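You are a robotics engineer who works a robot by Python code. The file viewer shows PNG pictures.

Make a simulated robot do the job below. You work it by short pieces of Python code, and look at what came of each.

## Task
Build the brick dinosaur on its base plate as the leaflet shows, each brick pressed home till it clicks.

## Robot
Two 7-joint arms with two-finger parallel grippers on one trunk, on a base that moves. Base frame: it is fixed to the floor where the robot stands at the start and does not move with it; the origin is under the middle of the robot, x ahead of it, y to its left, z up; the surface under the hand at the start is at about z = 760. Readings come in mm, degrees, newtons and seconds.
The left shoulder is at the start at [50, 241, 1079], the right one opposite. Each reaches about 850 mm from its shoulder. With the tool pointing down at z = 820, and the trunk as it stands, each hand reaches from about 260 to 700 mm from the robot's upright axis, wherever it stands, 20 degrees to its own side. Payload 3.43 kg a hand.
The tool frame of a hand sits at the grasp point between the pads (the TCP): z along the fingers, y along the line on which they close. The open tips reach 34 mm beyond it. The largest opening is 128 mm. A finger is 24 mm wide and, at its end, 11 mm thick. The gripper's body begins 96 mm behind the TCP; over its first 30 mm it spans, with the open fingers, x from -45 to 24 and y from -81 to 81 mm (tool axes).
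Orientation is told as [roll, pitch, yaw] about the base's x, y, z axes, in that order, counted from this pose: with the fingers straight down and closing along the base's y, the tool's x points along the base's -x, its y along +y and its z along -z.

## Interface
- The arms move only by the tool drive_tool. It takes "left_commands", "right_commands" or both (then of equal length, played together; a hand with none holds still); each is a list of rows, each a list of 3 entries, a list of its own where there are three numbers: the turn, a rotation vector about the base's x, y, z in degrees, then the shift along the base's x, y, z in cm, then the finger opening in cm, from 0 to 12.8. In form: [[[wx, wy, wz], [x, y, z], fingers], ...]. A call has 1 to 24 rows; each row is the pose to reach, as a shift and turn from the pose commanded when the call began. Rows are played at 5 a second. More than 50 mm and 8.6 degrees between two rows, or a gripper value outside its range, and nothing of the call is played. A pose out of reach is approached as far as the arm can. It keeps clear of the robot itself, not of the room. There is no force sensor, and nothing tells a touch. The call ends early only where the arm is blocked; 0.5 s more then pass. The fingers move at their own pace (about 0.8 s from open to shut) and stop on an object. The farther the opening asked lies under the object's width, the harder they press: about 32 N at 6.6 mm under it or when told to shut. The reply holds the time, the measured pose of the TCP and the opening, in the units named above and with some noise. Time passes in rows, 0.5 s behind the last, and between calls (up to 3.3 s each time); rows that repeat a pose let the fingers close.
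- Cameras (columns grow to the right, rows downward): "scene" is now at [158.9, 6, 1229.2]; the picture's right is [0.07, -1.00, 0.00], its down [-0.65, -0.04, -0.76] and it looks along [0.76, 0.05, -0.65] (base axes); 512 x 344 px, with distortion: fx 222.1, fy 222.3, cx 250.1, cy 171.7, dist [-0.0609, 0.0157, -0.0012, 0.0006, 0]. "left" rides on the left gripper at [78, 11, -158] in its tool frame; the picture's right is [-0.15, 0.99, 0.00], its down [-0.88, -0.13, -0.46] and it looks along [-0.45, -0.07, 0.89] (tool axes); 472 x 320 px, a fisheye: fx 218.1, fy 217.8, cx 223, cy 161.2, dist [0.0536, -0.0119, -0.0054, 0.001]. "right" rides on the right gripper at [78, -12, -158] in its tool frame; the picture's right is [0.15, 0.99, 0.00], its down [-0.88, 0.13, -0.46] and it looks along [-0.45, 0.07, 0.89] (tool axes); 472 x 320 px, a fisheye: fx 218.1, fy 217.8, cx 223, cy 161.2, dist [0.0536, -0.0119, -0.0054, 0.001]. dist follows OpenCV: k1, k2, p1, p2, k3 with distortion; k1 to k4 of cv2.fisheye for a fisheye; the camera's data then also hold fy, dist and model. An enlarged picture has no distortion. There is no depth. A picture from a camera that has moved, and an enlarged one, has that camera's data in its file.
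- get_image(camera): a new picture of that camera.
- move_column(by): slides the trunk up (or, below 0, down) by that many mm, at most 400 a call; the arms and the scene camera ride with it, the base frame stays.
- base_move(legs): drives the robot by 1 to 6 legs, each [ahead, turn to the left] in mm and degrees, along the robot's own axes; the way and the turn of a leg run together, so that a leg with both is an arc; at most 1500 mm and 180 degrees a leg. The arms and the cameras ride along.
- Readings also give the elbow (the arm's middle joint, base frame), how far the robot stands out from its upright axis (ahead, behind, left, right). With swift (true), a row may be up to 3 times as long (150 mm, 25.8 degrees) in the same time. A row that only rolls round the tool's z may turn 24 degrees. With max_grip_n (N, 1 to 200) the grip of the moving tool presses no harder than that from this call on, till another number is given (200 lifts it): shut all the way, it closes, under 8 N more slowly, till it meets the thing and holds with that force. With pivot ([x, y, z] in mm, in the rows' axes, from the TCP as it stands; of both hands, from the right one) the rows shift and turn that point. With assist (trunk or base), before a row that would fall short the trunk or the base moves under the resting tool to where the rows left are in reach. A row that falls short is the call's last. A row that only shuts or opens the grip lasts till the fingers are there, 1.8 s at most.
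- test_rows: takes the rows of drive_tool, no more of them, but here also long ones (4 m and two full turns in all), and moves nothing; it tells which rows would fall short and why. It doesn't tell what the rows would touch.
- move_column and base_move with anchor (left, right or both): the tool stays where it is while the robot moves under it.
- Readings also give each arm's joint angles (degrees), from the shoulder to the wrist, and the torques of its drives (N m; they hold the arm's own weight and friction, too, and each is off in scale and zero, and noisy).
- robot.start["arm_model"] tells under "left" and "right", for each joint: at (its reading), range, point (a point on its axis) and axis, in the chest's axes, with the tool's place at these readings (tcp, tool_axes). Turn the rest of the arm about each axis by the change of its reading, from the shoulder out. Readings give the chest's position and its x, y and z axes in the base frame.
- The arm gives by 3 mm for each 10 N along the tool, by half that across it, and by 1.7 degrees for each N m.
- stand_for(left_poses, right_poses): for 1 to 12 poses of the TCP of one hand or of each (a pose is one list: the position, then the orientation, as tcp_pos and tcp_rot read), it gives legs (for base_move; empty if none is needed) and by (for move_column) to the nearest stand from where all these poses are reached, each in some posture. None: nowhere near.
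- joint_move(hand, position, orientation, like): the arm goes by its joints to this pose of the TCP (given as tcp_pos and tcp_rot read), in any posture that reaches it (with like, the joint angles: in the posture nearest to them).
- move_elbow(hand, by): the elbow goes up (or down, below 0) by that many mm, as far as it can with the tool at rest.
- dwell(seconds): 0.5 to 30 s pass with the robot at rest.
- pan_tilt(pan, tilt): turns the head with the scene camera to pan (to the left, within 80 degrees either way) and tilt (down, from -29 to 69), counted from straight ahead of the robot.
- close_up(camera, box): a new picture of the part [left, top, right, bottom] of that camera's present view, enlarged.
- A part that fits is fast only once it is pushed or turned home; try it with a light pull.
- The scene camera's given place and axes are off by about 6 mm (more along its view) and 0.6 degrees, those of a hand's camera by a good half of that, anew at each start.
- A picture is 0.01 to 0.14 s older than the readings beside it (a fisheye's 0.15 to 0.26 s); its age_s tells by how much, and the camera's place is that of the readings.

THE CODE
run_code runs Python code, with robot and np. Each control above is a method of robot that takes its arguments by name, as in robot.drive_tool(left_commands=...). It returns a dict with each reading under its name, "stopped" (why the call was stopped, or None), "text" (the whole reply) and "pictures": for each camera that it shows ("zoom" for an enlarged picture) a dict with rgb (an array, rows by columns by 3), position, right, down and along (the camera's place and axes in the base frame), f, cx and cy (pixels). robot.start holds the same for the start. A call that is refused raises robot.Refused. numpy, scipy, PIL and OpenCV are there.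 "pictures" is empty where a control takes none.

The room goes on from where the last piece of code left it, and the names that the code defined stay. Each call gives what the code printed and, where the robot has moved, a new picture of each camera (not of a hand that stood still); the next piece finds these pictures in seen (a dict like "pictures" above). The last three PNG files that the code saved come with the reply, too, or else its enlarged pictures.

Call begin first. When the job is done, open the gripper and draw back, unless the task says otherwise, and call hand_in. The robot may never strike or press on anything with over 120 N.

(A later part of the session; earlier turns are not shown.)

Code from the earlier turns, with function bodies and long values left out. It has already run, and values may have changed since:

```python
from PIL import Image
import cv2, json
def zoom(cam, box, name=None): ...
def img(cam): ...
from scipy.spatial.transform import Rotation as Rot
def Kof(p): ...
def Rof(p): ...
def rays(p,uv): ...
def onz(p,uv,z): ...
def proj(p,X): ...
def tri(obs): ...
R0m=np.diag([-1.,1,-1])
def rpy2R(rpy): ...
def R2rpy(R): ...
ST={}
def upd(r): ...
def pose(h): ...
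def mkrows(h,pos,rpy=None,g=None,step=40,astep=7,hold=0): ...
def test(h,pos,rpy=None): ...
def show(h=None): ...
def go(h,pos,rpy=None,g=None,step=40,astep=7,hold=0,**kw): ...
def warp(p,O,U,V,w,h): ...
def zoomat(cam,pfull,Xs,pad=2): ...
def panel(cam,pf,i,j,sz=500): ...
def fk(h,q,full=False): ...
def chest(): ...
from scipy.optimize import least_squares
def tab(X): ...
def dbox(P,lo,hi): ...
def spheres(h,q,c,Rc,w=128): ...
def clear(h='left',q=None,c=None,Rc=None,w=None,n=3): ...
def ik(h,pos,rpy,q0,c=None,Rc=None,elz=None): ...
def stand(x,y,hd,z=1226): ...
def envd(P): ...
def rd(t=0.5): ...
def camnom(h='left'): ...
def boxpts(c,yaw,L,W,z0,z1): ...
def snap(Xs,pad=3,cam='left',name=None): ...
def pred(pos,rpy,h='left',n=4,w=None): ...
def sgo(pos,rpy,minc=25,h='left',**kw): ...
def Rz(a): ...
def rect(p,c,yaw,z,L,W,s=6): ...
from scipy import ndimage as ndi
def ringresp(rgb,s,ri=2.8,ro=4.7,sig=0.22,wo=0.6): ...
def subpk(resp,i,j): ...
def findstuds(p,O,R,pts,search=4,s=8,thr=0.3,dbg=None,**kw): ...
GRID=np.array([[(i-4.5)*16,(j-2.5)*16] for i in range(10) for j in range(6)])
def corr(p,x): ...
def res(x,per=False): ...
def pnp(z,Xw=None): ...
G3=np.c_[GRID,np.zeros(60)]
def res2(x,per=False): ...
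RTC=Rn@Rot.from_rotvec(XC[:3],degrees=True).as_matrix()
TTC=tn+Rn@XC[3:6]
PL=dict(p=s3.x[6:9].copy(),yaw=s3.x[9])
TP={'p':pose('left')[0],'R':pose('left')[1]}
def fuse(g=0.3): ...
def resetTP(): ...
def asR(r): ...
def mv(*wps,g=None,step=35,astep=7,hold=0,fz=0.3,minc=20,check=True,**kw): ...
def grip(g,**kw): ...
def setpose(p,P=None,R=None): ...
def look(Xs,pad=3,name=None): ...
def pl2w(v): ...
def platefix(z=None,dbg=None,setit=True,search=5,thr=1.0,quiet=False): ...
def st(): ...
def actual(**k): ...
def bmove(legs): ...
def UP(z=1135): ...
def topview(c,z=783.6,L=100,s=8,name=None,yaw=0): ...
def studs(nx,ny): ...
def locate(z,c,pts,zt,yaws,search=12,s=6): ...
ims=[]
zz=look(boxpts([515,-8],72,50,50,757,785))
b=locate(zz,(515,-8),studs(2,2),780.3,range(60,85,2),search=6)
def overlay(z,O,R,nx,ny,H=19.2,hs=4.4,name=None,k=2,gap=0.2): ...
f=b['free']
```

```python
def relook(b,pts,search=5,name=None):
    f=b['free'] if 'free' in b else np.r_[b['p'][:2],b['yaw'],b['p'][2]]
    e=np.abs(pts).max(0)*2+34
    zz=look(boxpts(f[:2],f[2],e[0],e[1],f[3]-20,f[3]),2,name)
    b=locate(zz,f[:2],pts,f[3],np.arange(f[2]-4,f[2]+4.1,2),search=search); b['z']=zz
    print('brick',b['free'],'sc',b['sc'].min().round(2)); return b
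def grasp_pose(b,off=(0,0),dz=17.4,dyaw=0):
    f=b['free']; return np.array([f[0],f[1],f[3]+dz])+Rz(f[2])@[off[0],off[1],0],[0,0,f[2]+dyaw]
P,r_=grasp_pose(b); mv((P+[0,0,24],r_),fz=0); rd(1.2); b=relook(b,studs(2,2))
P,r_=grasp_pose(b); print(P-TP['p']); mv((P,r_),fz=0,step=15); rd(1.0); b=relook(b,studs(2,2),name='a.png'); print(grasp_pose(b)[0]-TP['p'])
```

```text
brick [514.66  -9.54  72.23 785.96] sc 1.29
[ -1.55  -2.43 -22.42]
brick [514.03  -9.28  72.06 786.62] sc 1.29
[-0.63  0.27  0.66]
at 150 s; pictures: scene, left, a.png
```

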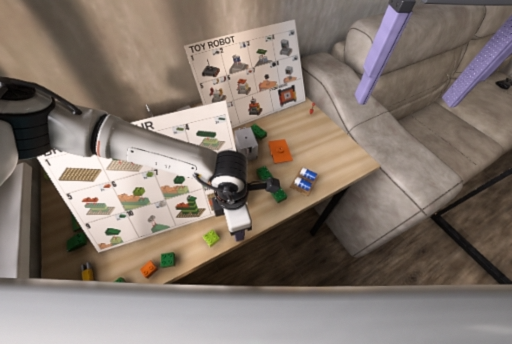

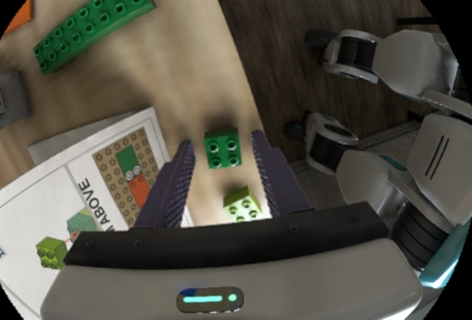

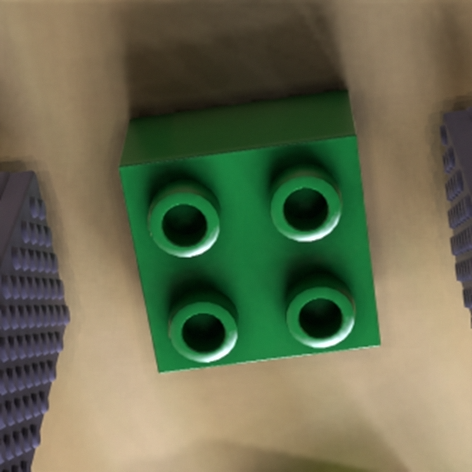

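```python
def inhand(pts,guess=(0,0,17.4),name=None,search=3,yaw=0,thr=0.8,tilt=True,ext=None):
    """pose of the held part (origin: stud-top centre; axes: z up) in the tool frame"""
    B0=R0m@Rz(yaw)  # part axes in tool frame
    O=TP['p']+TP['R']@np.array(guess,float); R=TP['R']@B0
    e=np.abs(pts).max(0)+18 if ext is None else ext
    z=look(np.array([O+R@[a*e[0],b*e[1],c] for a in(-1,1) for b in(-1,1) for c in(0,-24)]),2)
    uv,sc,o=findstuds(z,O,R,pts,search=search); k=sc>thr; P3=np.c_[pts,np.zeros(len(pts))]
    def model(y): return TP['p']+TP['R']@y[:3], TP['R']@Rot.from_rotvec(y[3:],degrees=True).as_matrix()@B0
    def f(y):
        O,R=model(y); mm=195/z['f']
        return np.r_[((proj(z,O+P3@R.T)-uv)[k]*mm/0.025).ravel(),y[3]/0.3,y[4]/(2 if tilt else 0.2),y[5]/1.0,(y[2]-guess[2])/3]
    t=least_squares(f,np.r_[guess,0,0,0.]); O,R=model(t.x)
    print('in hand',t.x,'sc',sc.round(2),'chi',round(float(np.sqrt((t.fun**2).mean())),2),'w',ST['left_grip_width'])
    return dict(t=t.x[:3],R=Rot.from_rotvec(t.x[3:],degrees=True).as_matrix()@B0,z=z,O=O,Rw=R,x=t.x)
print(grip(3.6)); print(grip(0)); rd(0.5); print(ST['left_grip_width'])
mv((TP['p']+[0,0,40],None),fz=0); rd(1)
H=inhand(studs(2,2)); _=overlay(H['z'],H['O'],H['Rw'],2,2,gap=0.6,name='a.png')
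```

```text
36.0
30.6
30.6
in hand [-0.55  0.07 17.44 -0.16 -0.65 -0.37] sc [1.29 1.22 1.26 1.26] chi 0.33 w 30.6
at 154 s; pictures: scene, left, a.png
```

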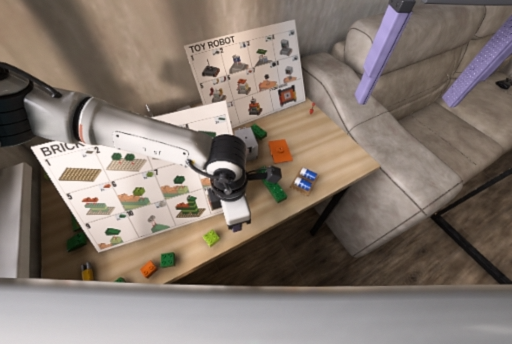

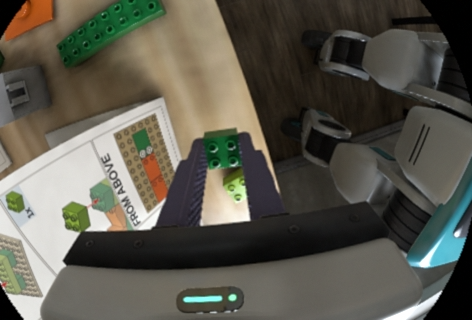

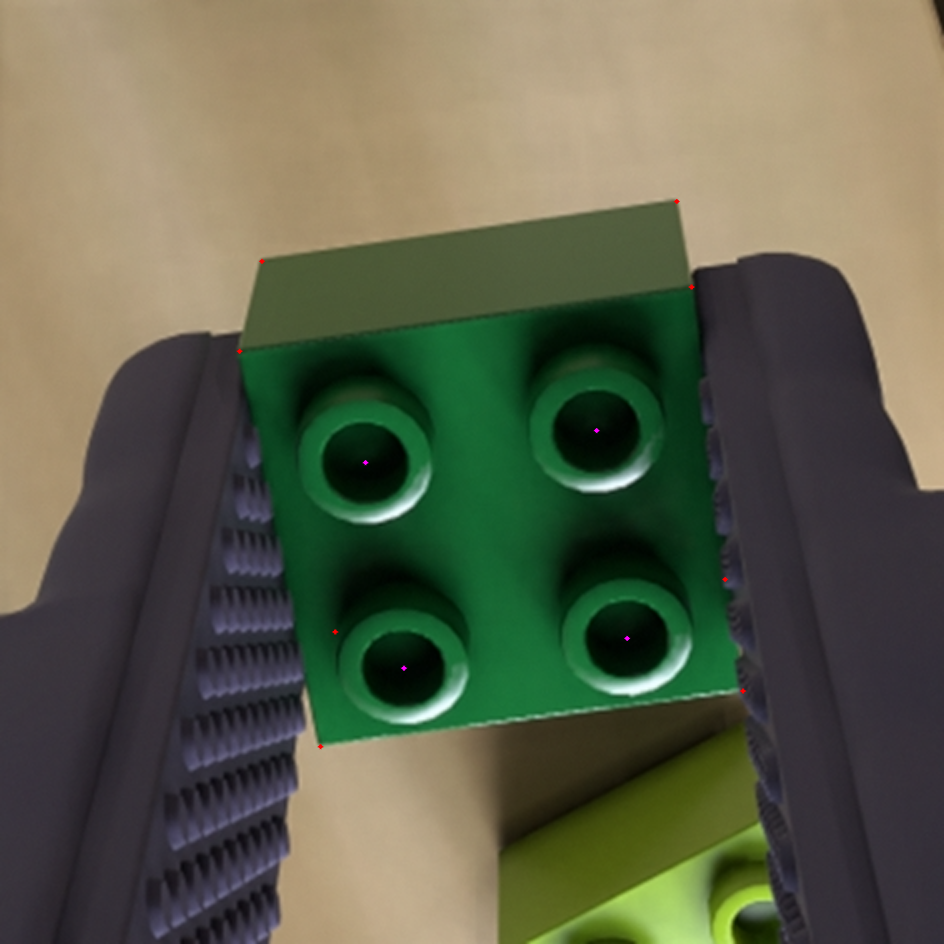

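```python
def toback():
    UP(); mv(([620,130,1135],None)); 
    b=np.array(ST['robot x, y, heading']); d=(np.array([299,98.])-b[:2])@Rz(b[2])[:2,0]
    bmove([[float(d),0]])
    mv(([930,230,1135],[0,0,81.6]),fz=0.7)
toback(); mv(([928,235,930],[0,0,81.6]),fz=0); rd(1.2); fuse(0.8); st()
dbg=[]; platefix(dbg=dbg,search=7.5); Image.fromarray(dbg[0]).save('a.png')
```

```text
base [296.6  96.1 -35. ] [(62, 'leaf', 'fing'), (144, 'window', 'elbow'), (149, 'wallL', 'elbow')]
TP [928.56 236.76 927.76] [ 0.16  0.   81.68] w 30.6 q [90.6, 75.6, -103.1, 90.5, -89.8, 77.5, -48.0] [(37, 'leaf', 'body'), (50, 'window', 'elbow'), (122, 'wallL', 'fore')]
platefix n 37 rms 0.049 dP [ 0.36  1.19 -1.62] dR [0.01 0.01 0.14] vs reading [ 0.22  0.75 -1.06]
at 166 s; pictures: scene, right, left, a.png
```

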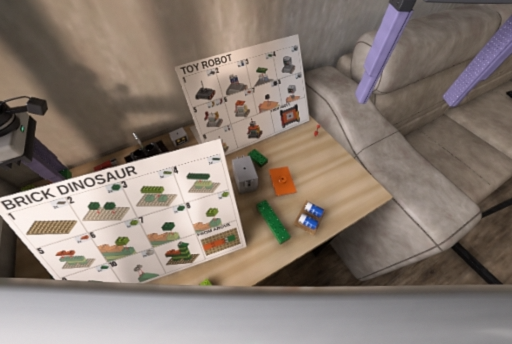

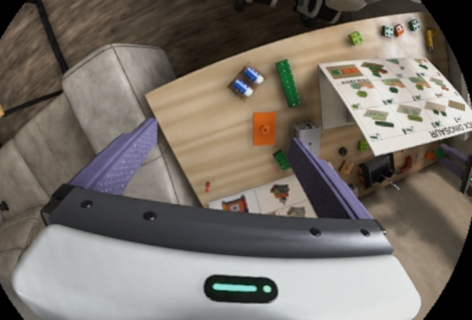

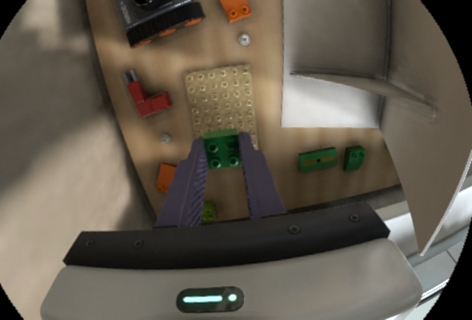

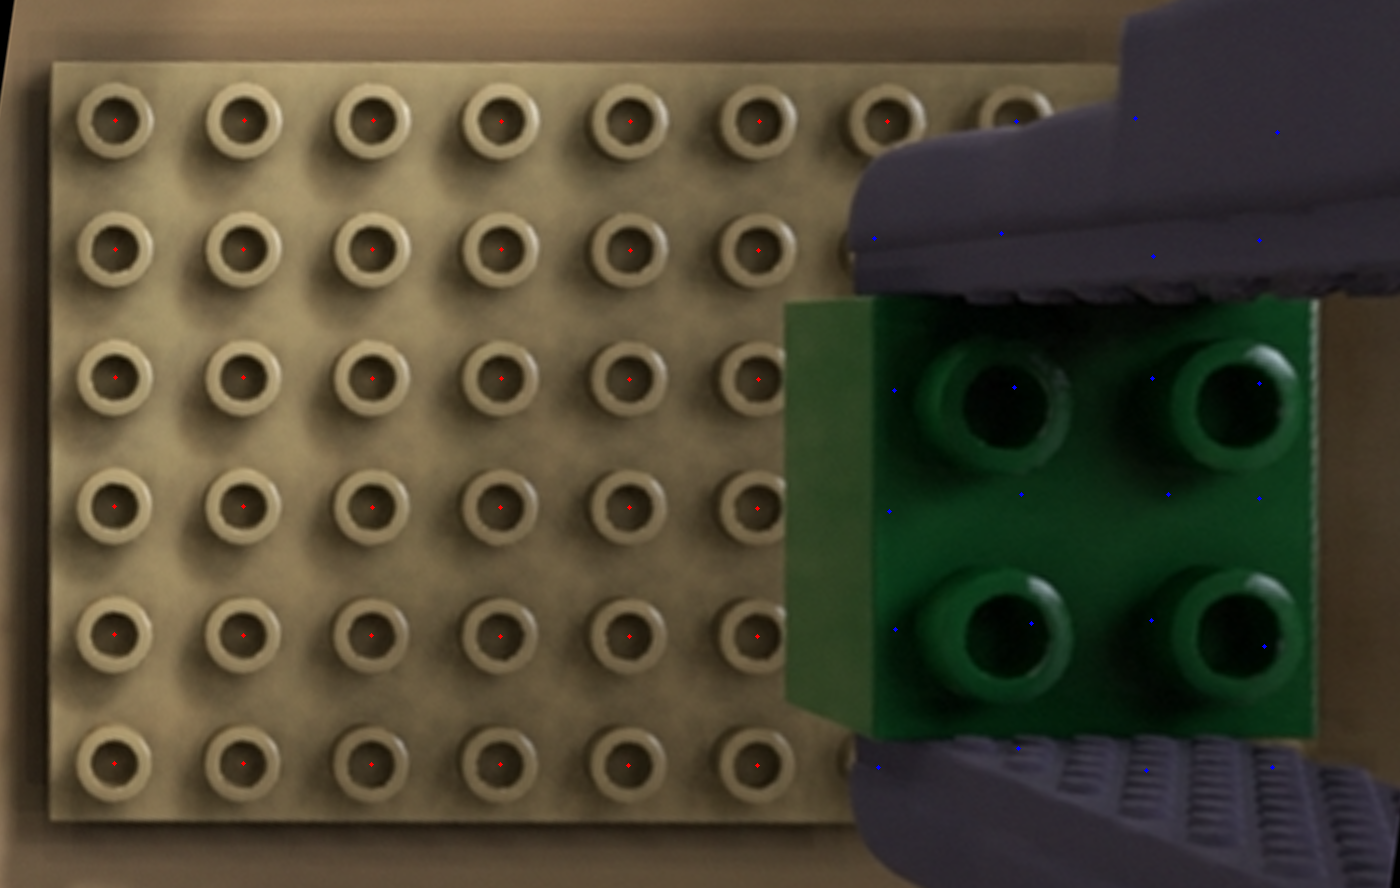

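```python
def elbow(by=80):
    r=upd(robot.move_elbow(hand='left',by=by)); print('elbow',ST['left_elbow'],ST['left_joint angles'],clear())
def tgt(col,level,row=2.5): return np.array([(col-4.5)*16,(row-2.5)*16,19.2*level])
def err(H,T,yaw=0,quiet=False):
    """error of the held part against target T (plate frame), from the plate's studs"""
    P,R,q=platefix(setit=False,quiet=True,z=None); Rp=Rz(PL['yaw'])
    O=Rp.T@(P+R@H['t']-PL['p']); w=Rot.from_matrix(Rp.T@R@H['R']@Rz(yaw).T).as_rotvec(degrees=True)
    e=O-T
    if not quiet: print('err',e,'rot',w,'cmd-actual',Rp.T@(TP['p']-P))
    return e,w
def tool_for(H,T,yaw=0,level=True):
    Rw=Rz(PL['yaw']+yaw); R=Rw@H['R'].T
    return pl2w(T)-R@H['t'],R
def nudge(d,w=(0,0,0),H=None,wait=1.2,**kw):
    Rp=Rz(PL['yaw']); D=Rot.from_rotvec(Rp@np.array(w,float),degrees=True).as_matrix()
    piv=TP['p']+TP['R']@(H['t'] if H else np.zeros(3))
    mv((piv+D@(TP['p']-piv)+Rp@np.array(d,float),D@TP['R']),fz=0,check=False,**kw); rd(wait)
def servo(H,T,dz,yaw=0,tol=0.35,n=8):
    for i in range(n):
        e,w=err(H,T+[0,0,dz],yaw)
        if np.hypot(*e[:2])<tol and abs(e[2])<1.0 and np.abs(w).max()<0.3: return True
        nudge(-e*0.8,-w*0.8,H)
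    return False
elbow(80)
T=tgt(2.5,1); H=inhand(studs(2,2)); P,R=tool_for(H,T)
mv((P+[0,0,60],R),fz=0); rd(1); platefix(); st()
mv((P+[0,0,22],R),fz=0); rd(1); platefix(); st()
```

```text
elbow [734.8, 432.7, 1284.0] [121.7, 68.9, -144.9, 90.5, -78.1, 65.6, -49.4] [(38, 'leaf', 'body'), (68, 'window', 'elbow'), (123, 'back', 'body')]
in hand [-0.36  0.13 17.47  0.39 -1.79 -0.21] sc [1.26 1.15 1.22 1.23] chi 1.44 w 30.6
platefix n 30 rms 0.044 dP [-1.84  2.58 -0.32] dR [-0.03  0.12 -0.11] vs reading [ 0.29 -0.87  0.1 ]
TP [923.49 221.03 866.2 ] [ 0.5   1.84 81.29] w 30.6 q [105.0, 67.5, -134.4, 87.6, -80.1, 59.0, -48.7] [(49, 'leaf', 'body'), (80, 'window', 'elbow'), (126, 'back', 'body')]
platefix n 31 rms 0.09 dP [ 0.45 -3.   -1.13] dR [-0.04  0.02 -0.13] vs reading [0.47 0.24 0.4 ]
TP [925.77 215.44 827.4 ] [ 0.4   1.83 81.26] w 30.6 q [94.7, 65.4, -127.8, 83.7, -81.5, 56.0, -48.9] [(49, 'leaf', 'fore'), (90, 'window', 'elbow'), (123, 'back', 'body')]
at 171 s; pictures: scene, left, 339_zoom.png, 342_zoom.png, 345_zoom.png
```

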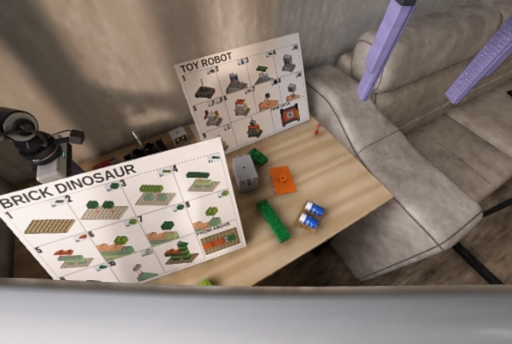

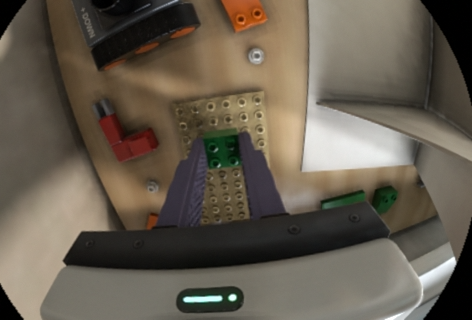

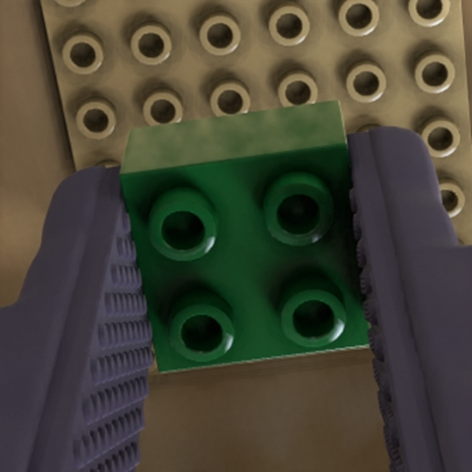

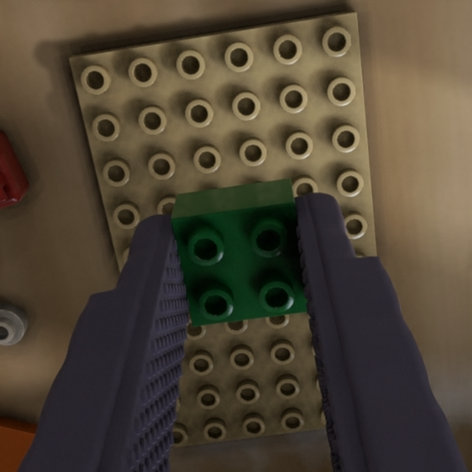

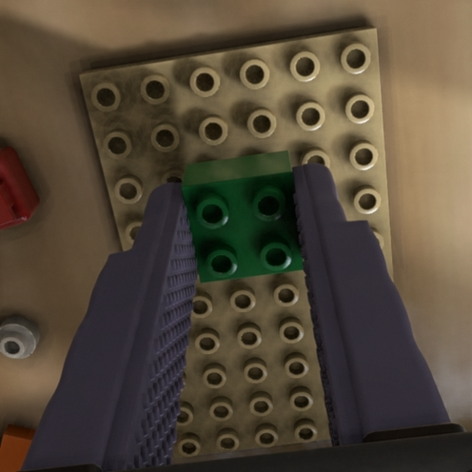

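```python
def edge_obs(z,A,B,rng=1.0,n=14):
    """image line of the 3D edge A-B: returns (point on line in px, normal, strength) for two halves"""
    im=np.log(z['rgb'].astype(np.float32)+10); out=[]
    a,b=proj(z,[A,B]); t=(b-a)/np.linalg.norm(b-a); nrm=np.array([-t[1],t[0]]); pxmm=z['f']/np.linalg.norm((A+B)/2-z['position'])
    offs=np.arange(-rng*pxmm-2,rng*pxmm+2.01,0.25)
    for s0,s1 in((0.08,0.48),(0.52,0.92)):
        ss=np.linspace(s0,s1,n); X=A+(B-A)*ss[:,None]; uv=proj(z,X)
        m=(uv[:,None,:]+offs[None,:,None]*nrm).astype(np.float32)
        prof=cv2.remap(im,m[...,0],m[...,1],cv2.INTER_LINEAR).mean(0); prof=ndi.gaussian_filter1d(prof,3,axis=0,order=1)
        g=np.linalg.norm(prof,axis=1); i=np.argmax(g[8:-8])+8
        out.append((X.mean(0),proj(z,X.mean(0))[0]+offs[i]*nrm,nrm,g[i]*4))
    return out
def box_edges(x0,x1,W=15.7,H=19.2,hs=4.4,near=-1):
    xn,xf=(x0,x1) if near<0 else (x1,x0)
    return [([xn,-W,-hs],[xn,W,-hs]),([xn,-W,-hs-H],[xn,W,-hs-H]),([xf,-W,-hs],[xf,W,-hs])]
def inhand(pts,guess=(0,0,17.4),edges=None,name=None,search=3,yaw=0,thr=0.8,ext=None,tilt=0.7,dots=None,zs=2):
    B0=R0m@Rz(yaw); O=TP['p']+TP['R']@np.array(guess,float); R=TP['R']@B0
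    if ext is None: e=np.abs(pts).max(0)+14; ext=[[a*e[0],b*e[1],c] for a in(-1,1) for b in(-1,1) for c in(0,-24)]
    z=look(O+np.array(ext)@R.T,2)
    uv,sc,o=findstuds(z,O,R,pts,search=search); k=sc>thr; P3=np.c_[pts,np.zeros(len(pts))]; EO=[]; mm=195/z['f']
    def model(y): return TP['p']+TP['R']@y[:3], TP['R']@Rot.from_rotvec(y[3:],degrees=True).as_matrix()@B0
    def f(y):
        O,R=model(y)
        return np.r_[((proj(z,O+P3@R.T)-uv)[k]*mm/0.05).ravel(),[(proj(z,O+R@X)[0]-u)@n_*mm/0.08 for X,u,n_ in EO],y[3]/0.2,y[4]/tilt,y[5]/1.0,(y[2]-guess[2])/zs]
    y=least_squares(f,np.r_[guess,0,0,0.]).x
    if edges:
        for it in range(2):
            O,R=model(y); EO=[]
            for A,B in edges:
                for X,u,n_,g in edge_obs(z,O+R@A,O+R@B,rng=0.9 if it==0 else 0.5):
                    if g>0.03: EO.append((R.T@(X-O),u,n_))
            t=least_squares(f,y,loss='soft_l1',f_scale=1.5); y=t.x
    O,R=model(y); fr=f(y)
    print('in hand',y,'sc min',sc.min().round(2),'n',k.sum(),'edge res',fr[2*k.sum():-4]*0.08,'w',ST['left_grip_width'])
    if name:
        im=cv2.resize(z['rgb'],None,fx=2,fy=2,interpolation=cv2.INTER_CUBIC).copy()
        for X in list(P3)+[np.array(v,float) for e_ in (edges or []) for v in e_]+list(dots or []):
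            u=(proj(z,O+R@np.array(X,float))[0]+.5)*2-.5; cv2.circle(im,tuple(np.round(u*16).astype(int).tolist()),32,(255,0,255),-1,cv2.LINE_AA,4)
        Image.fromarray(im).save(name)
    return dict(t=y[:3],R=Rot.from_rotvec(y[3:],degrees=True).as_matrix()@B0,z=z,O=O,Rw=R,x=y)
E22=box_edges(-15.7,15.7)
for i in range(3): H=inhand(studs(2,2),edges=E22,name='a.png')
```

```text
in hand [-0.27  0.15 17.15  0.01 -0.65 -0.1 ] sc min 1.17 n 4 edge res [-0.05 -0.11  0.01  0.01  0.01  0.02] w 30.6
in hand [-0.29  0.15 17.19  0.01 -0.64 -0.1 ] sc min 1.17 n 4 edge res [-0.05 -0.11  0.01  0.01  0.01  0.01] w 30.6
in hand [-0.27  0.15 17.14  0.01 -0.64 -0.12] sc min 1.17 n 4 edge res [-0.05 -0.11 -0.    0.03  0.01  0.01] w 30.6
at 171 s; pictures: a.png
```

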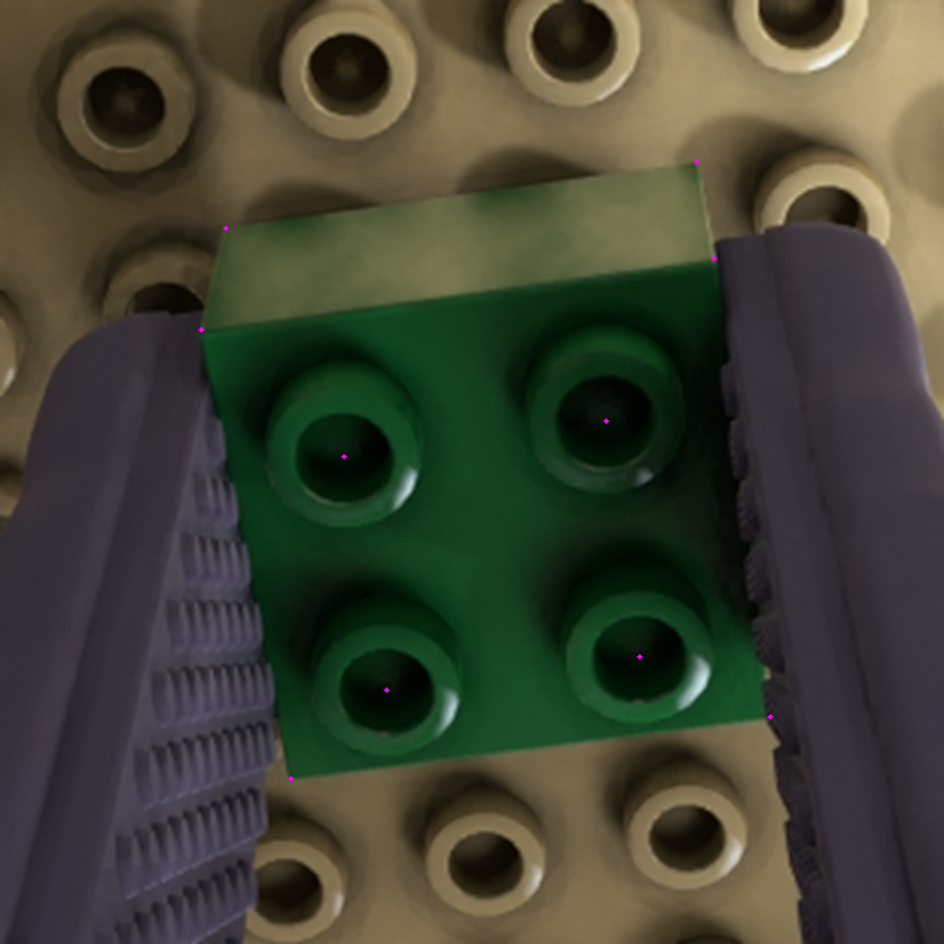

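```python
P,R=tool_for(H,T); mv((P+[0,0,9],R),fz=0); rd(1.2); st()
print(servo(H,T,7))
nudge([0,0,-3]); err(H,T)
nudge([0,0,-3]); err(H,T); H2=inhand(studs(2,2),edges=E22,name='a.png'); st()
```

```text
TP [925.19 218.21 815.2 ] [ 0.01  0.64 81.49] w 30.6 q [94.2, 65.6, -127.8, 84.5, -83.8, 55.9, -46.8] [(39, 'leaf', 'fore'), (91, 'window', 'elbow'), (122, 'ant', 'cam')]
err [1.64 0.53 4.4 ] rot [-0.27  0.01  0.12] cmd-actual [-1.65 -0.61 -2.4 ]
err [-0.12 -0.8   1.53] rot [-0.26  0.02  0.15] cmd-actual [-1.2   0.24 -3.05]
err [-0.21 -0.88 -0.49] rot [ 0.17 -0.22 -0.36] cmd-actual [-0.95  1.02 -2.25]
err [-0.54  0.35 -0.53] rot [0.45 0.21 0.13] cmd-actual [-0.53  0.62 -1.82]
err [-0.69  0.52  0.39] rot [-0.24 -0.01  0.12] cmd-actual [ 0.07  0.07 -2.32]
err [0.26 0.09 0.43] rot [-0.25 -0.    0.14] cmd-actual [-0.33  0.02 -2.67]
True
err [-0.23 -0.87  4.53] rot [-0.29  0.04  0.13] cmd-actual [ 0.14  0.97 -2.77]
err [-0.19 -0.89  4.08] rot [-0.12 -0.11  0.17] cmd-actual [ 0.15  1.04 -5.33]
in hand [-0.36  0.14 17.32  0.01 -0.49 -0.08] sc min 1.17 n 4 edge res [-0.48 -0.36  0.01  0.04  0.01  0.02] w 30.6
TP [925.   218.17 804.96] [ 0.12  0.64 81.35] w 30.6 q [93.3, 65.6, -125.9, 84.1, -84.2, 57.1, -46.8] [(33, 'leaf', 'fore'), (91, 'window', 'elbow'), (117, 'ant', 'cam')]
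at 186 s; pictures: scene, left, a.png
```

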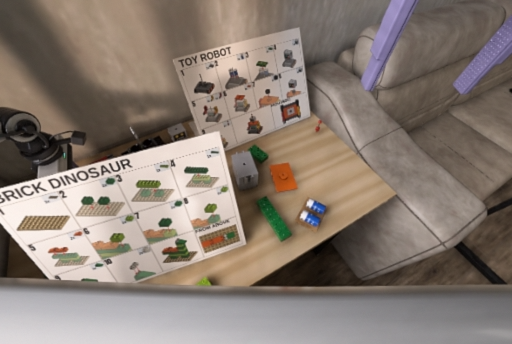

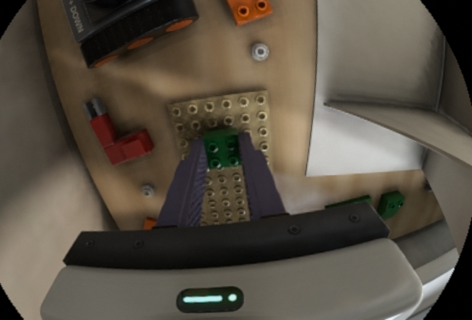

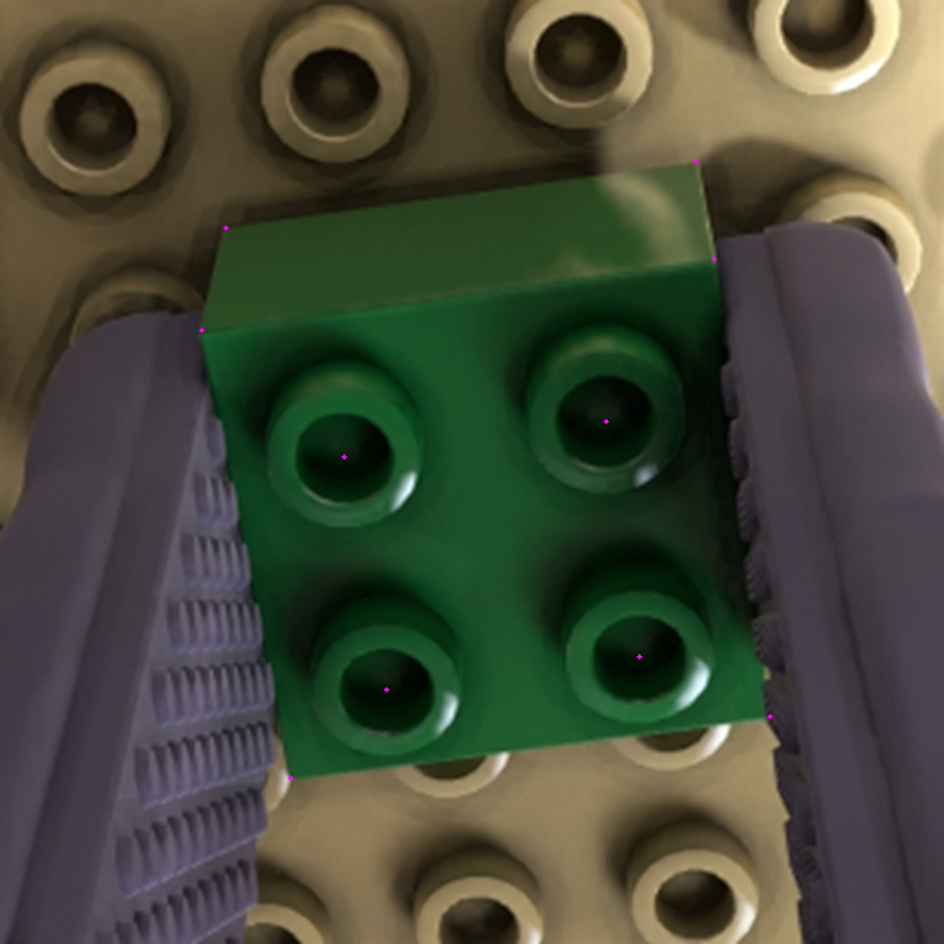

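```python
nudge([0.2,0.9,1.5]); err(H,T)
nudge([0,0,-2]); err(H,T)
Image.fromarray(look(boxpts(pl2w(T),81.6,70,70,765,790))['rgb']).save('a.png')
```

```text
err [0.33 0.09 3.33] rot [-0.24 -0.    0.1 ] cmd-actual [-0.2   0.92 -3.08]
err [0.26 0.06 3.06] rot [-0.17 -0.08  0.13] cmd-actual [-0.1   0.98 -4.8 ]
at 189 s; pictures: scene, a.png
```

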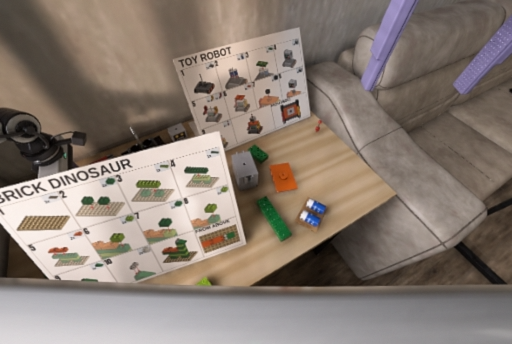

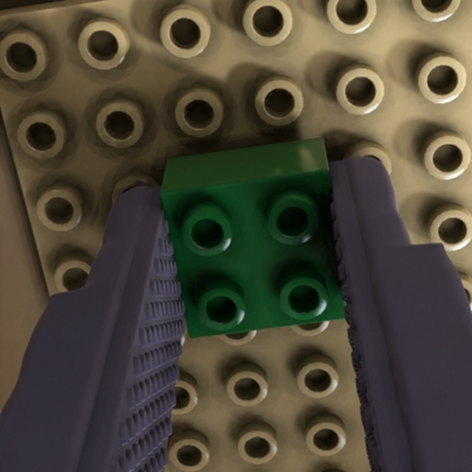

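```python
for i in range(4):
    nudge([0,0,-3]); e,w=err(H,T); print('   ',ST['left_joint torques'],clear(n=1))
    if e[2]<0.6: break
H2=inhand(studs(2,2),edges=E22,name='a.png'); err(H2,T)
```

```text
err [-0.02 -0.12  3.8 ] rot [ 0.75 -0.35  0.33] cmd-actual [ 0.25  1.43 -8.54]
    [8.93, -1.41, 4.42, -0.51, 0.06, -0.57, 0.03] [(33, 'leaf', 'fore')]
err [ 0.17 -0.    0.27] rot [ 0.2  -0.28  0.24] cmd-actual [ 0.04  1.15 -8.01]
    [8.79, -1.48, 4.28, -0.61, -0.04, -0.65, 0.04] [(31, 'leaf', 'fore')]
in hand [-0.55  0.11 17.74  0.01 -0.8  -0.08] sc min 1.17 n 4 edge res [-0.48 -0.36 -0.   -0.01  0.05  0.07] w 30.6
err [ 0.48 -0.04 -0.17] rot [ 0.49 -0.03  0.3 ] cmd-actual [-0.12  1.24 -8.17]
at 192 s; pictures: scene, left, a.png
```

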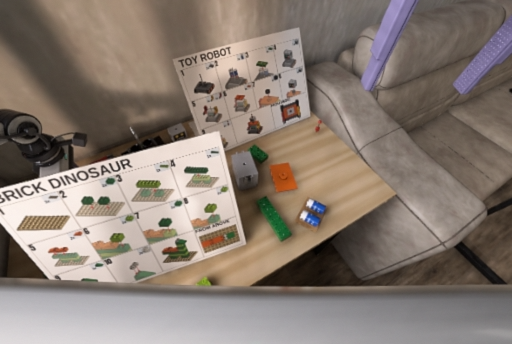

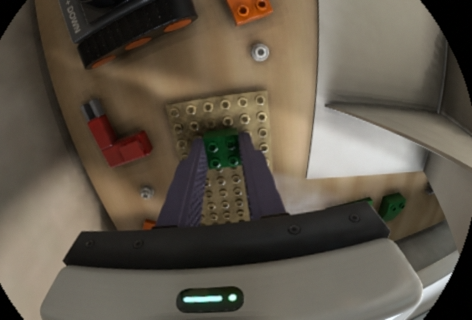

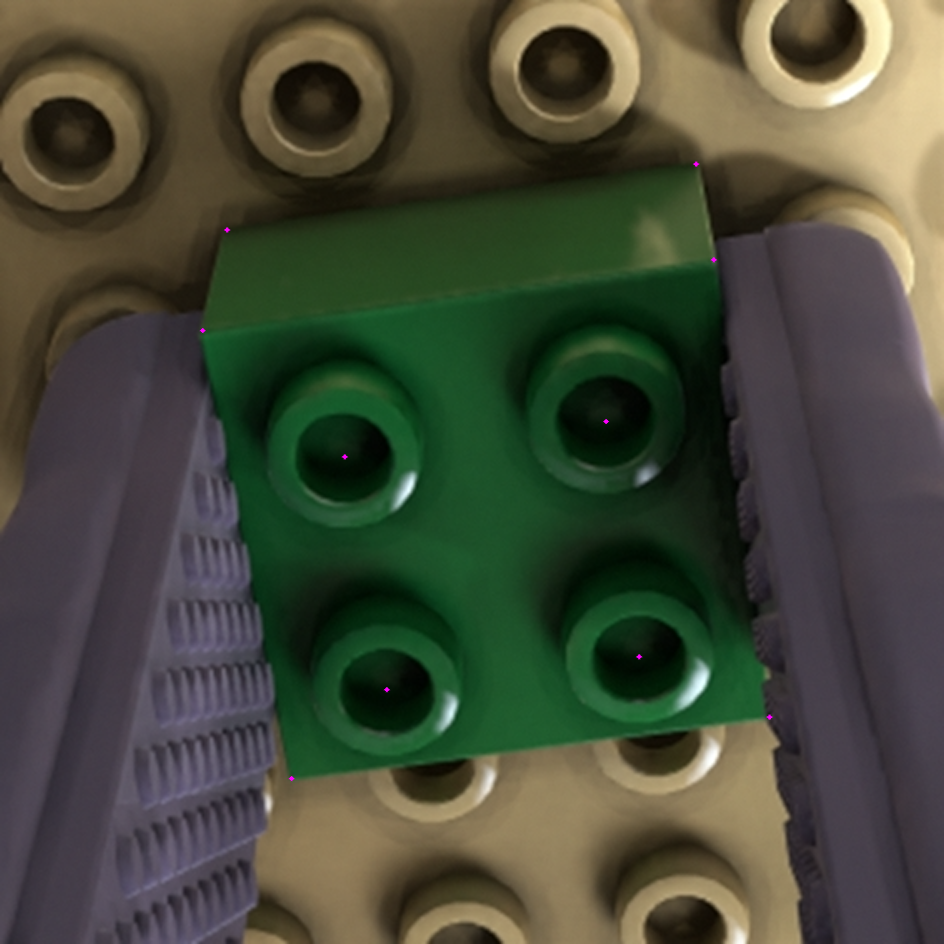

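```python
nudge([0,0,-3]); err(H,T)
nudge([0,0,8.5]); err(H,T)
grip(4.6); mv((TP['p']+[0,0,45],None),fz=0,check=False); rd(1.2); platefix()
def checkpart(T,pts,name=None):
    P,R,q=platefix(quiet=True); e=np.abs(pts).max(0)*2+30
    z=look(boxpts(pl2w(T),PL['yaw'],e[0],e[1],pl2w(T)[2]-24,pl2w(T)[2]),2,name)
    uv,sc,o=findstuds(z,pl2w(T),Rz(PL['yaw']),pts,search=3); k=sc>0.9; P3=np.c_[pts,np.zeros(len(pts))]
    t=least_squares(lambda y:(proj(z,pl2w(T+y[:3]+P3@Rz(y[3]).T))-uv)[k].ravel(),np.zeros(4))
    t2=least_squares(lambda y:(proj(z,pl2w(T+[0,0,y[0]]+P3))-uv)[k].ravel(),np.zeros(1))
    print('part off by',t.x,'height if centred',t2.x,'n',k.sum(),'/',len(k))
checkpart(T,studs(2,2),'a.png'); st()
```

```text
err [-0.05 -0.09  0.36] rot [ 0.39 -0.71  0.28] cmd-actual [  0.39   1.29 -11.1 ]
err [ 0.19  0.04 -0.16] rot [-0.16 -0.27  0.1 ] cmd-actual [ 0.03  1.   -2.08]
platefix n 43 rms 0.079 dP [0.26 0.66 2.85] dR [-0.08 -0.29  0.24] vs reading [ 0.8   1.16 -0.39]
part off by [-0.05  0.12  0.32  0.1 ] height if centred [0.15] n 4 / 4
TP [924.32 219.15 852.  ] [-0.19  0.66 81.59] w 46.5 q [98.4, 69.5, -123.7, 88.8, -85.7, 63.8, -45.8] [(54, 'leaf', 'body'), (73, 'window', 'elbow'), (128, 'back', 'body')]
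at 198 s; pictures: scene, left, a.png
```

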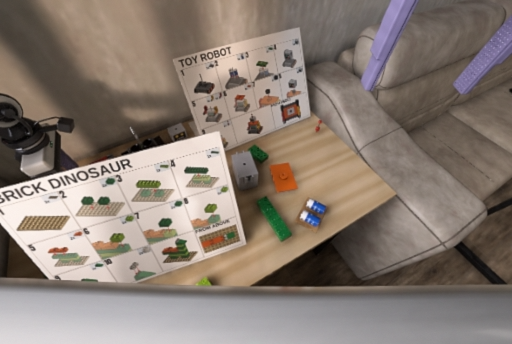

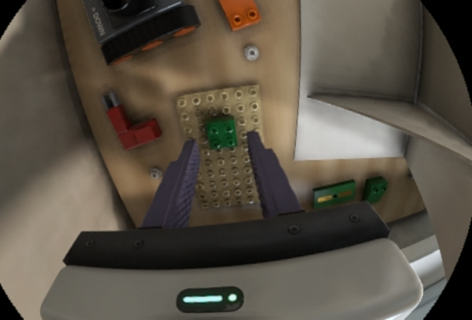

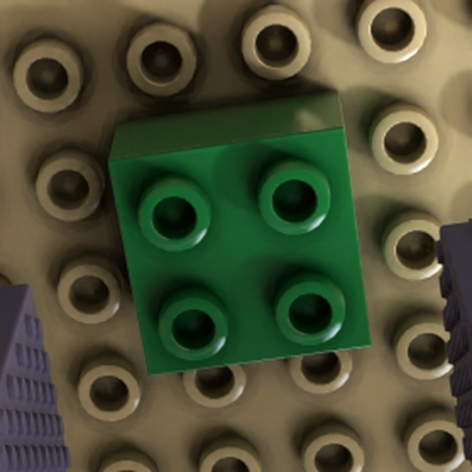

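```python
def tofront(back=140,pos=(560,120),yaw=70):
    UP(); mv(([720,60,1135],[0,0,yaw])); bmove([[-float(back),0]]); mv(([pos[0],pos[1],1135],[0,0,yaw]),fz=0.7)
def pick(c,yaw,pts,off=(0,0),dz=17.4,g=5.0,zt=783.6,dyaw=0,search=12,h0=70):
    """hover over c, locate by studs, and come down around the part (no closing)"""
    P0=np.array([c[0],c[1],zt+dz])+Rz(yaw)@[off[0],off[1],0]
    mv((P0+[0,0,h0],[0,0,yaw+dyaw]),g=g,fz=0); rd(1.2); fuse(0.7)
    e=np.abs(pts).max(0)*2+34+search; zz=look(boxpts(c,yaw,e[0],e[1],zt-20,zt),2)
    b=locate(zz,c,pts,zt,np.arange(yaw-12,yaw+12.1,2),search=search); print('found',b['free'],b['sc'].min().round(2))
    if b['sc'].min()<0.8: Image.fromarray(zz['rgb']).save('a.png'); raise Exception('poor detection')
    P,r_=grasp_pose(b,off,dz,dyaw); mv((P+[0,0,24],r_),fz=0); rd(1.2); b=relook(b,pts)
    P,r_=grasp_pose(b,off,dz,dyaw); mv((P,r_),fz=0,step=15); rd(1.2); b=relook(b,pts,name='a.png')
    d=grasp_pose(b,off,dz,dyaw)[0]-TP['p']; print('left over',d)
    if np.abs(d).max()>1.2:
        mv((TP['p']+d,None),fz=0,check=False); rd(1.2); b=relook(b,pts,name='a.png'); print('left over',grasp_pose(b,off,dz,dyaw)[0]-TP['p'])
    return b
def close_lift(w=3.6,up=40):
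    grip(w); grip(0); rd(0.5); mv((TP['p']+[0,0,up],None),fz=0,check=False); rd(1); print('w',ST['left_grip_width'])
tofront(140); st()
b=pick((537,182),66,studs(2,2),g=4.8); st()
```

```text
base [182.9 175.1 -35.1] [(74, 'window', 'elbow'), (137, 'leaf', 'fing'), (253, 'wallL', 'elbow')]
TP [ 560.35  120.28 1135.77] [ 0.   -0.07 70.14] w 46.5 q [128.4, 45.8, -100.6, 119.6, -58.5, 92.3, -2.7] [(102, 'window', 'elbow'), (171, 'leaf', 'fing'), (256, 'wallL', 'elbow')]
found [538.1  183.26  65.91 782.29] 1.29
brick [539.5  182.81  65.86 783.62] sc 1.26
brick [539.78 183.38  65.77 783.33] sc 1.26
left over [ 0.28  0.57 -0.29]
TP [539.5  182.81 801.02] [ 0.    0.   65.86] w 48.8 q [86.6, 50.6, -126.5, 130.1, -119.2, 62.6, 8.5] [(48, 'leaf', 'fing'), (95, 'window', 'elbow'), (207, 'sill', 'body')]
at 214 s; pictures: scene, right, left, a.png
```

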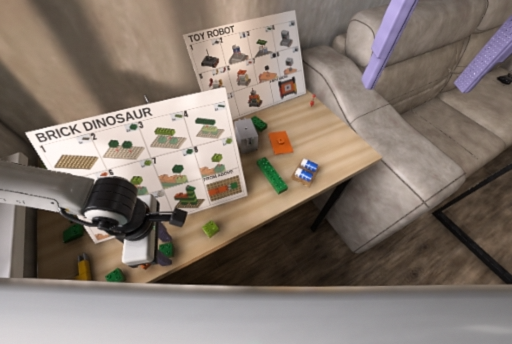

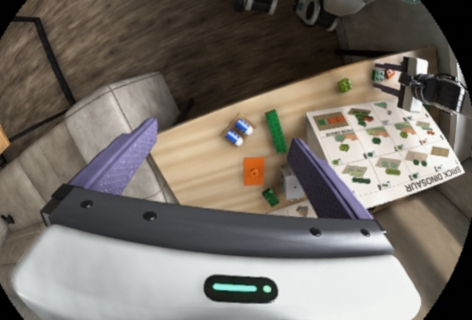

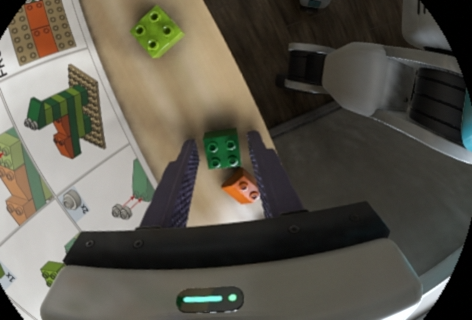

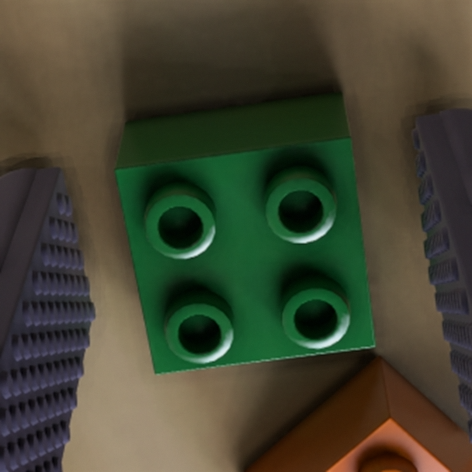

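```python
def platefix(z=None,dbg=None,setit=True,search=5,thr=1.08,quiet=False):
    if z is None: z=look(boxpts(PL['p'],PL['yaw'],165,100,765,771),1)
    Xw=pl2w(G3); uv,sc,o=findstuds(z,PL['p'],Rz(PL['yaw']),GRID,search=search,dbg=dbg,thr=thr)
    H,W=z['rgb'].shape[:2]; k=(sc>thr)&(uv.min(1)>12)&(uv[:,0]<W-12)&(uv[:,1]<H-12)
    if k.sum()<8: raise Exception('too few studs')
    for lim in (0.8,0.3,0.22,0.22):
        t=least_squares(lambda y:(proj(corr(z,y),Xw[k])-uv[k]).ravel(),np.zeros(6),loss='cauchy',f_scale=0.1)
        q=corr(z,t.x); e=np.linalg.norm(proj(q,Xw)-uv,axis=1); k&=e<lim
    R=Rof(q)@RTC.T; P=q['position']-R@TTC; PL['n']=int(k.sum())
    if not quiet: print('platefix n',k.sum(),'rms',round(float(e[k].std()),3),'dP',P-TP['p'],'dR',Rot.from_matrix(R@TP['R'].T).as_rotvec(degrees=True),'vs reading',P-pose('left')[0])
    if k.sum()<8: raise Exception('too few studs')
    if setit: TP['p'],TP['R']=P,R
    return P,R,q
def err(H,T,yaw=0,quiet=False):
    P,R,q=platefix(setit=False,quiet=True); Rp=Rz(PL['yaw'])
    O=Rp.T@(P+R@H['t']-PL['p']); w=Rot.from_matrix(Rp.T@R@H['R']@Rz(yaw).T).as_rotvec(degrees=True); e=O-T
    PL['over']=float((P-TP['p'])[2]); 
    if not quiet: print('err',e,'rot',w,'cmd-actual',Rp.T@(TP['p']-P),'n',PL['n'])
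    return e,w
def approach(H,T,yaw=0,first=930):
    P,R=tool_for(H,T,yaw); z1=max(first,P[2]+70)
    mv(([P[0]+4,P[1],z1],R),fz=0); elbow(100); rd(1.0); fuse(0.8); platefix(search=7)
    for dz in (35,14):
        mv((P+[0,0,dz],R),fz=0); rd(1.2); platefix()
    st()
def seat(H,T,yaw=0,zin=3.7,tol=0.4):
    """trim just over the studs, then lower until entered"""
    for i in range(10):
        e,w=err(H,T,yaw); d=e-[0,0,6.3]
        if np.hypot(*e[:2])<tol and abs(d[2])<1.0 and np.abs(w[:2]).max()<0.45 and abs(w[2])<0.3: break
        nudge(-d*0.8,-w*0.7*(np.abs(w)>0.15),H)
    base=PL['over']; PL['base']=base
    nudge([0,0,-(e[2]-3.2)])
    for i in range(8):
        e,w=err(H,T,yaw); load=PL['over']-base
        if e[2]<zin and np.hypot(*e[:2])<0.7: return True
        if np.hypot(*e[:2])>0.35: nudge([-e[0],-e[1],min(0.0,0)+max(0,load-1.5)],[0,0,-w[2]*0.7],H)
        elif load<3: nudge([0,0,-1.5])
        else: return False
    return False
def press(H,T,yaw=0,maxload=12,extra=3):
    for i in range(10):
        nudge([0,0,-3]); e,w=err(H,T,yaw); load=PL['over']-PL['base']
        if e[2]<0.8:
            nudge([0,0,-extra]); e,w=err(H,T,yaw); print('home; load mm',round(PL['over']-PL['base'],1)); return True
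        if load>maxload: print('not home; load mm',load); return False
def release(g=4.6,up=45):
    nudge([0,0,max(0,PL['over']-PL['base']-0.5)]); grip(g); rd(0.5); mv((TP['p']+[0,0,up],None),fz=0,check=False,step=15); rd(1.2); platefix()
close_lift(); H=inhand(studs(2,2),edges=E22)
toback(); T=tgt(6.5,1); approach(H,T); H=inhand(studs(2,2),edges=E22)
print(seat(H,T)); Image.fromarray(look(boxpts(PL['p'],81.6,165,100,765,790))['rgb']).save('a.png')
```

```text
w 30.3
in hand [-0.93  0.13 18.16  0.01 -0.3   0.01] sc min 1.24 n 4 edge res [ 0.07  0.07 -0.03 -0.06  0.1   0.13] w 30.3
base [297.7  98.5 -35. ] [(66, 'leaf', 'fing'), (149, 'window', 'elbow'), (162, 'wallL', 'elbow')]
elbow [712.4, 463.1, 1248.1] [124.5, 75.8, -140.7, 88.1, -80.7, 73.3, -55.7] [(40, 'window', 'elbow'), (43, 'leaf', 'body'), (100, 'wallL', 'fore')]
platefix n 44 rms 0.04 dP [ 0.44 -0.09 -0.5 ] dR [0.17 0.05 0.1 ] vs reading [ 0.22 -0.07 -0.22]
platefix n 28 rms 0.056 dP [ 0.26 -1.01  0.82] dR [-0.18 -0.22 -0.23] vs reading [-0.24  0.15  0.14]
platefix n 32 rms 0.061 dP [ 0.08  0.46 -0.46] dR [-0.07 -0.01  0.09] vs reading [ 1.29 -0.58  0.15]
TP [934.49 281.22 820.75] [-0.01  0.37 81.71] w 30.3 q [101.3, 72.0, -134.0, 83.2, -81.1, 57.4, -56.0] [(47, 'leaf', 'fore'), (60, 'window', 'elbow'), (83, 'sill', 'body')]
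in hand [-0.8   0.15 18.16  0.03 -0.59  0.02] sc min 1.2 n 4 edge res [-0.48 -0.42  0.02  0.02 -0.03  0.  ] w 30.3
err [ 0.34  0.01 13.51] rot [ 0.03 -0.24  0.1 ] cmd-actual [-0.03  0.02  0.03] n 33
err [-0.24  1.01  7.67] rot [ 0.08 -0.21  0.1 ] cmd-actual [ 0.33 -0.97  0.1 ] n 31
err [ 0.23 -0.3   6.71] rot [ 0.01 -0.22  0.1 ] cmd-actual [ 0.1  -0.5  -0.04] n 33
err [0.69 0.48 3.74] rot [ 0.14 -0.27  0.09] cmd-actual [-0.34 -1.24 -0.58] n 30
err [0.23 0.08 3.15] rot [ 0.03 -0.29  0.05] cmd-actual [-0.56 -1.35  0.01] n 33
True
at 242 s; pictures: scene, right, left, a.png
```

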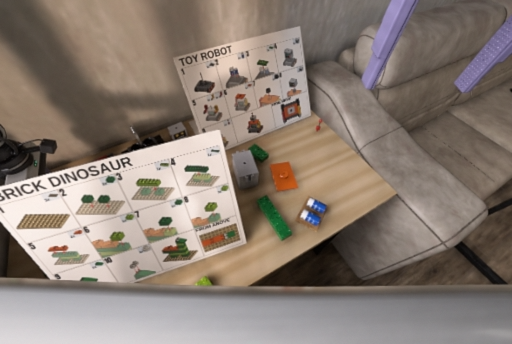

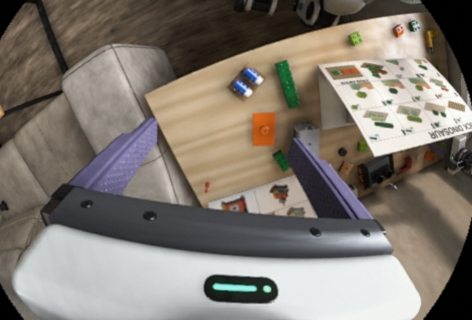

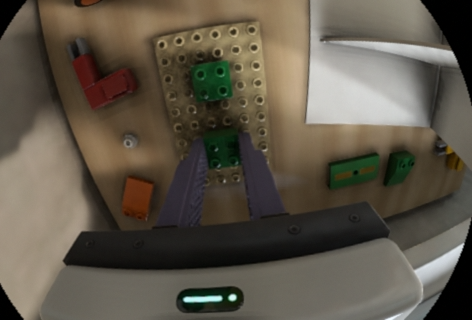

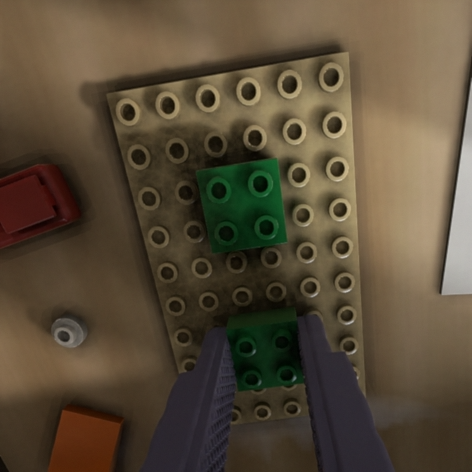

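```python
ok=press(H,T)
if ok:
    release(); checkpart(T,studs(2,2)); checkpart(tgt(2.5,1),studs(2,2))
    _=look(boxpts(PL['p'],81.6,165,100,765,790),name='a.png'); st()
```

```text
err [0.35 0.03 2.79] rot [0.1  0.08 0.09] cmd-actual [-0.8  -1.28 -2.63] n 30
err [ 0.45 -0.1   2.33] rot [0.41 0.24 0.09] cmd-actual [-0.95 -1.05 -5.17] n 24
err [ 0.27  0.01 -0.14] rot [ 0.21 -0.14  0.12] cmd-actual [-0.65 -1.22 -5.7 ] n 30
err [ 0.19 -0.07 -0.11] rot [ 0.27 -0.45  0.1 ] cmd-actual [-0.47 -1.12 -8.73] n 10
home; load mm 8.7
platefix n 35 rms 0.04 dP [-1.15 -1.85 -0.32] dR [0.12 0.22 0.03] vs reading [0.32 0.22 0.54]
part off by [-0.09  0.06  0.49  0.09] height if centred [0.23] n 4 / 4
part off by [ 0.05  0.01 -0.63 -0.01] height if centred [-0.29] n 4 / 4
TP [934.52 278.43 851.24] [ 0.22  0.54 81.68] w 46.6 q [104.7, 74.4, -131.2, 85.4, -82.6, 63.2, -55.5] [(50, 'window', 'elbow'), (56, 'leaf', 'body'), (99, 'sill', 'body')]
at 254 s; pictures: scene, left, a.png
```

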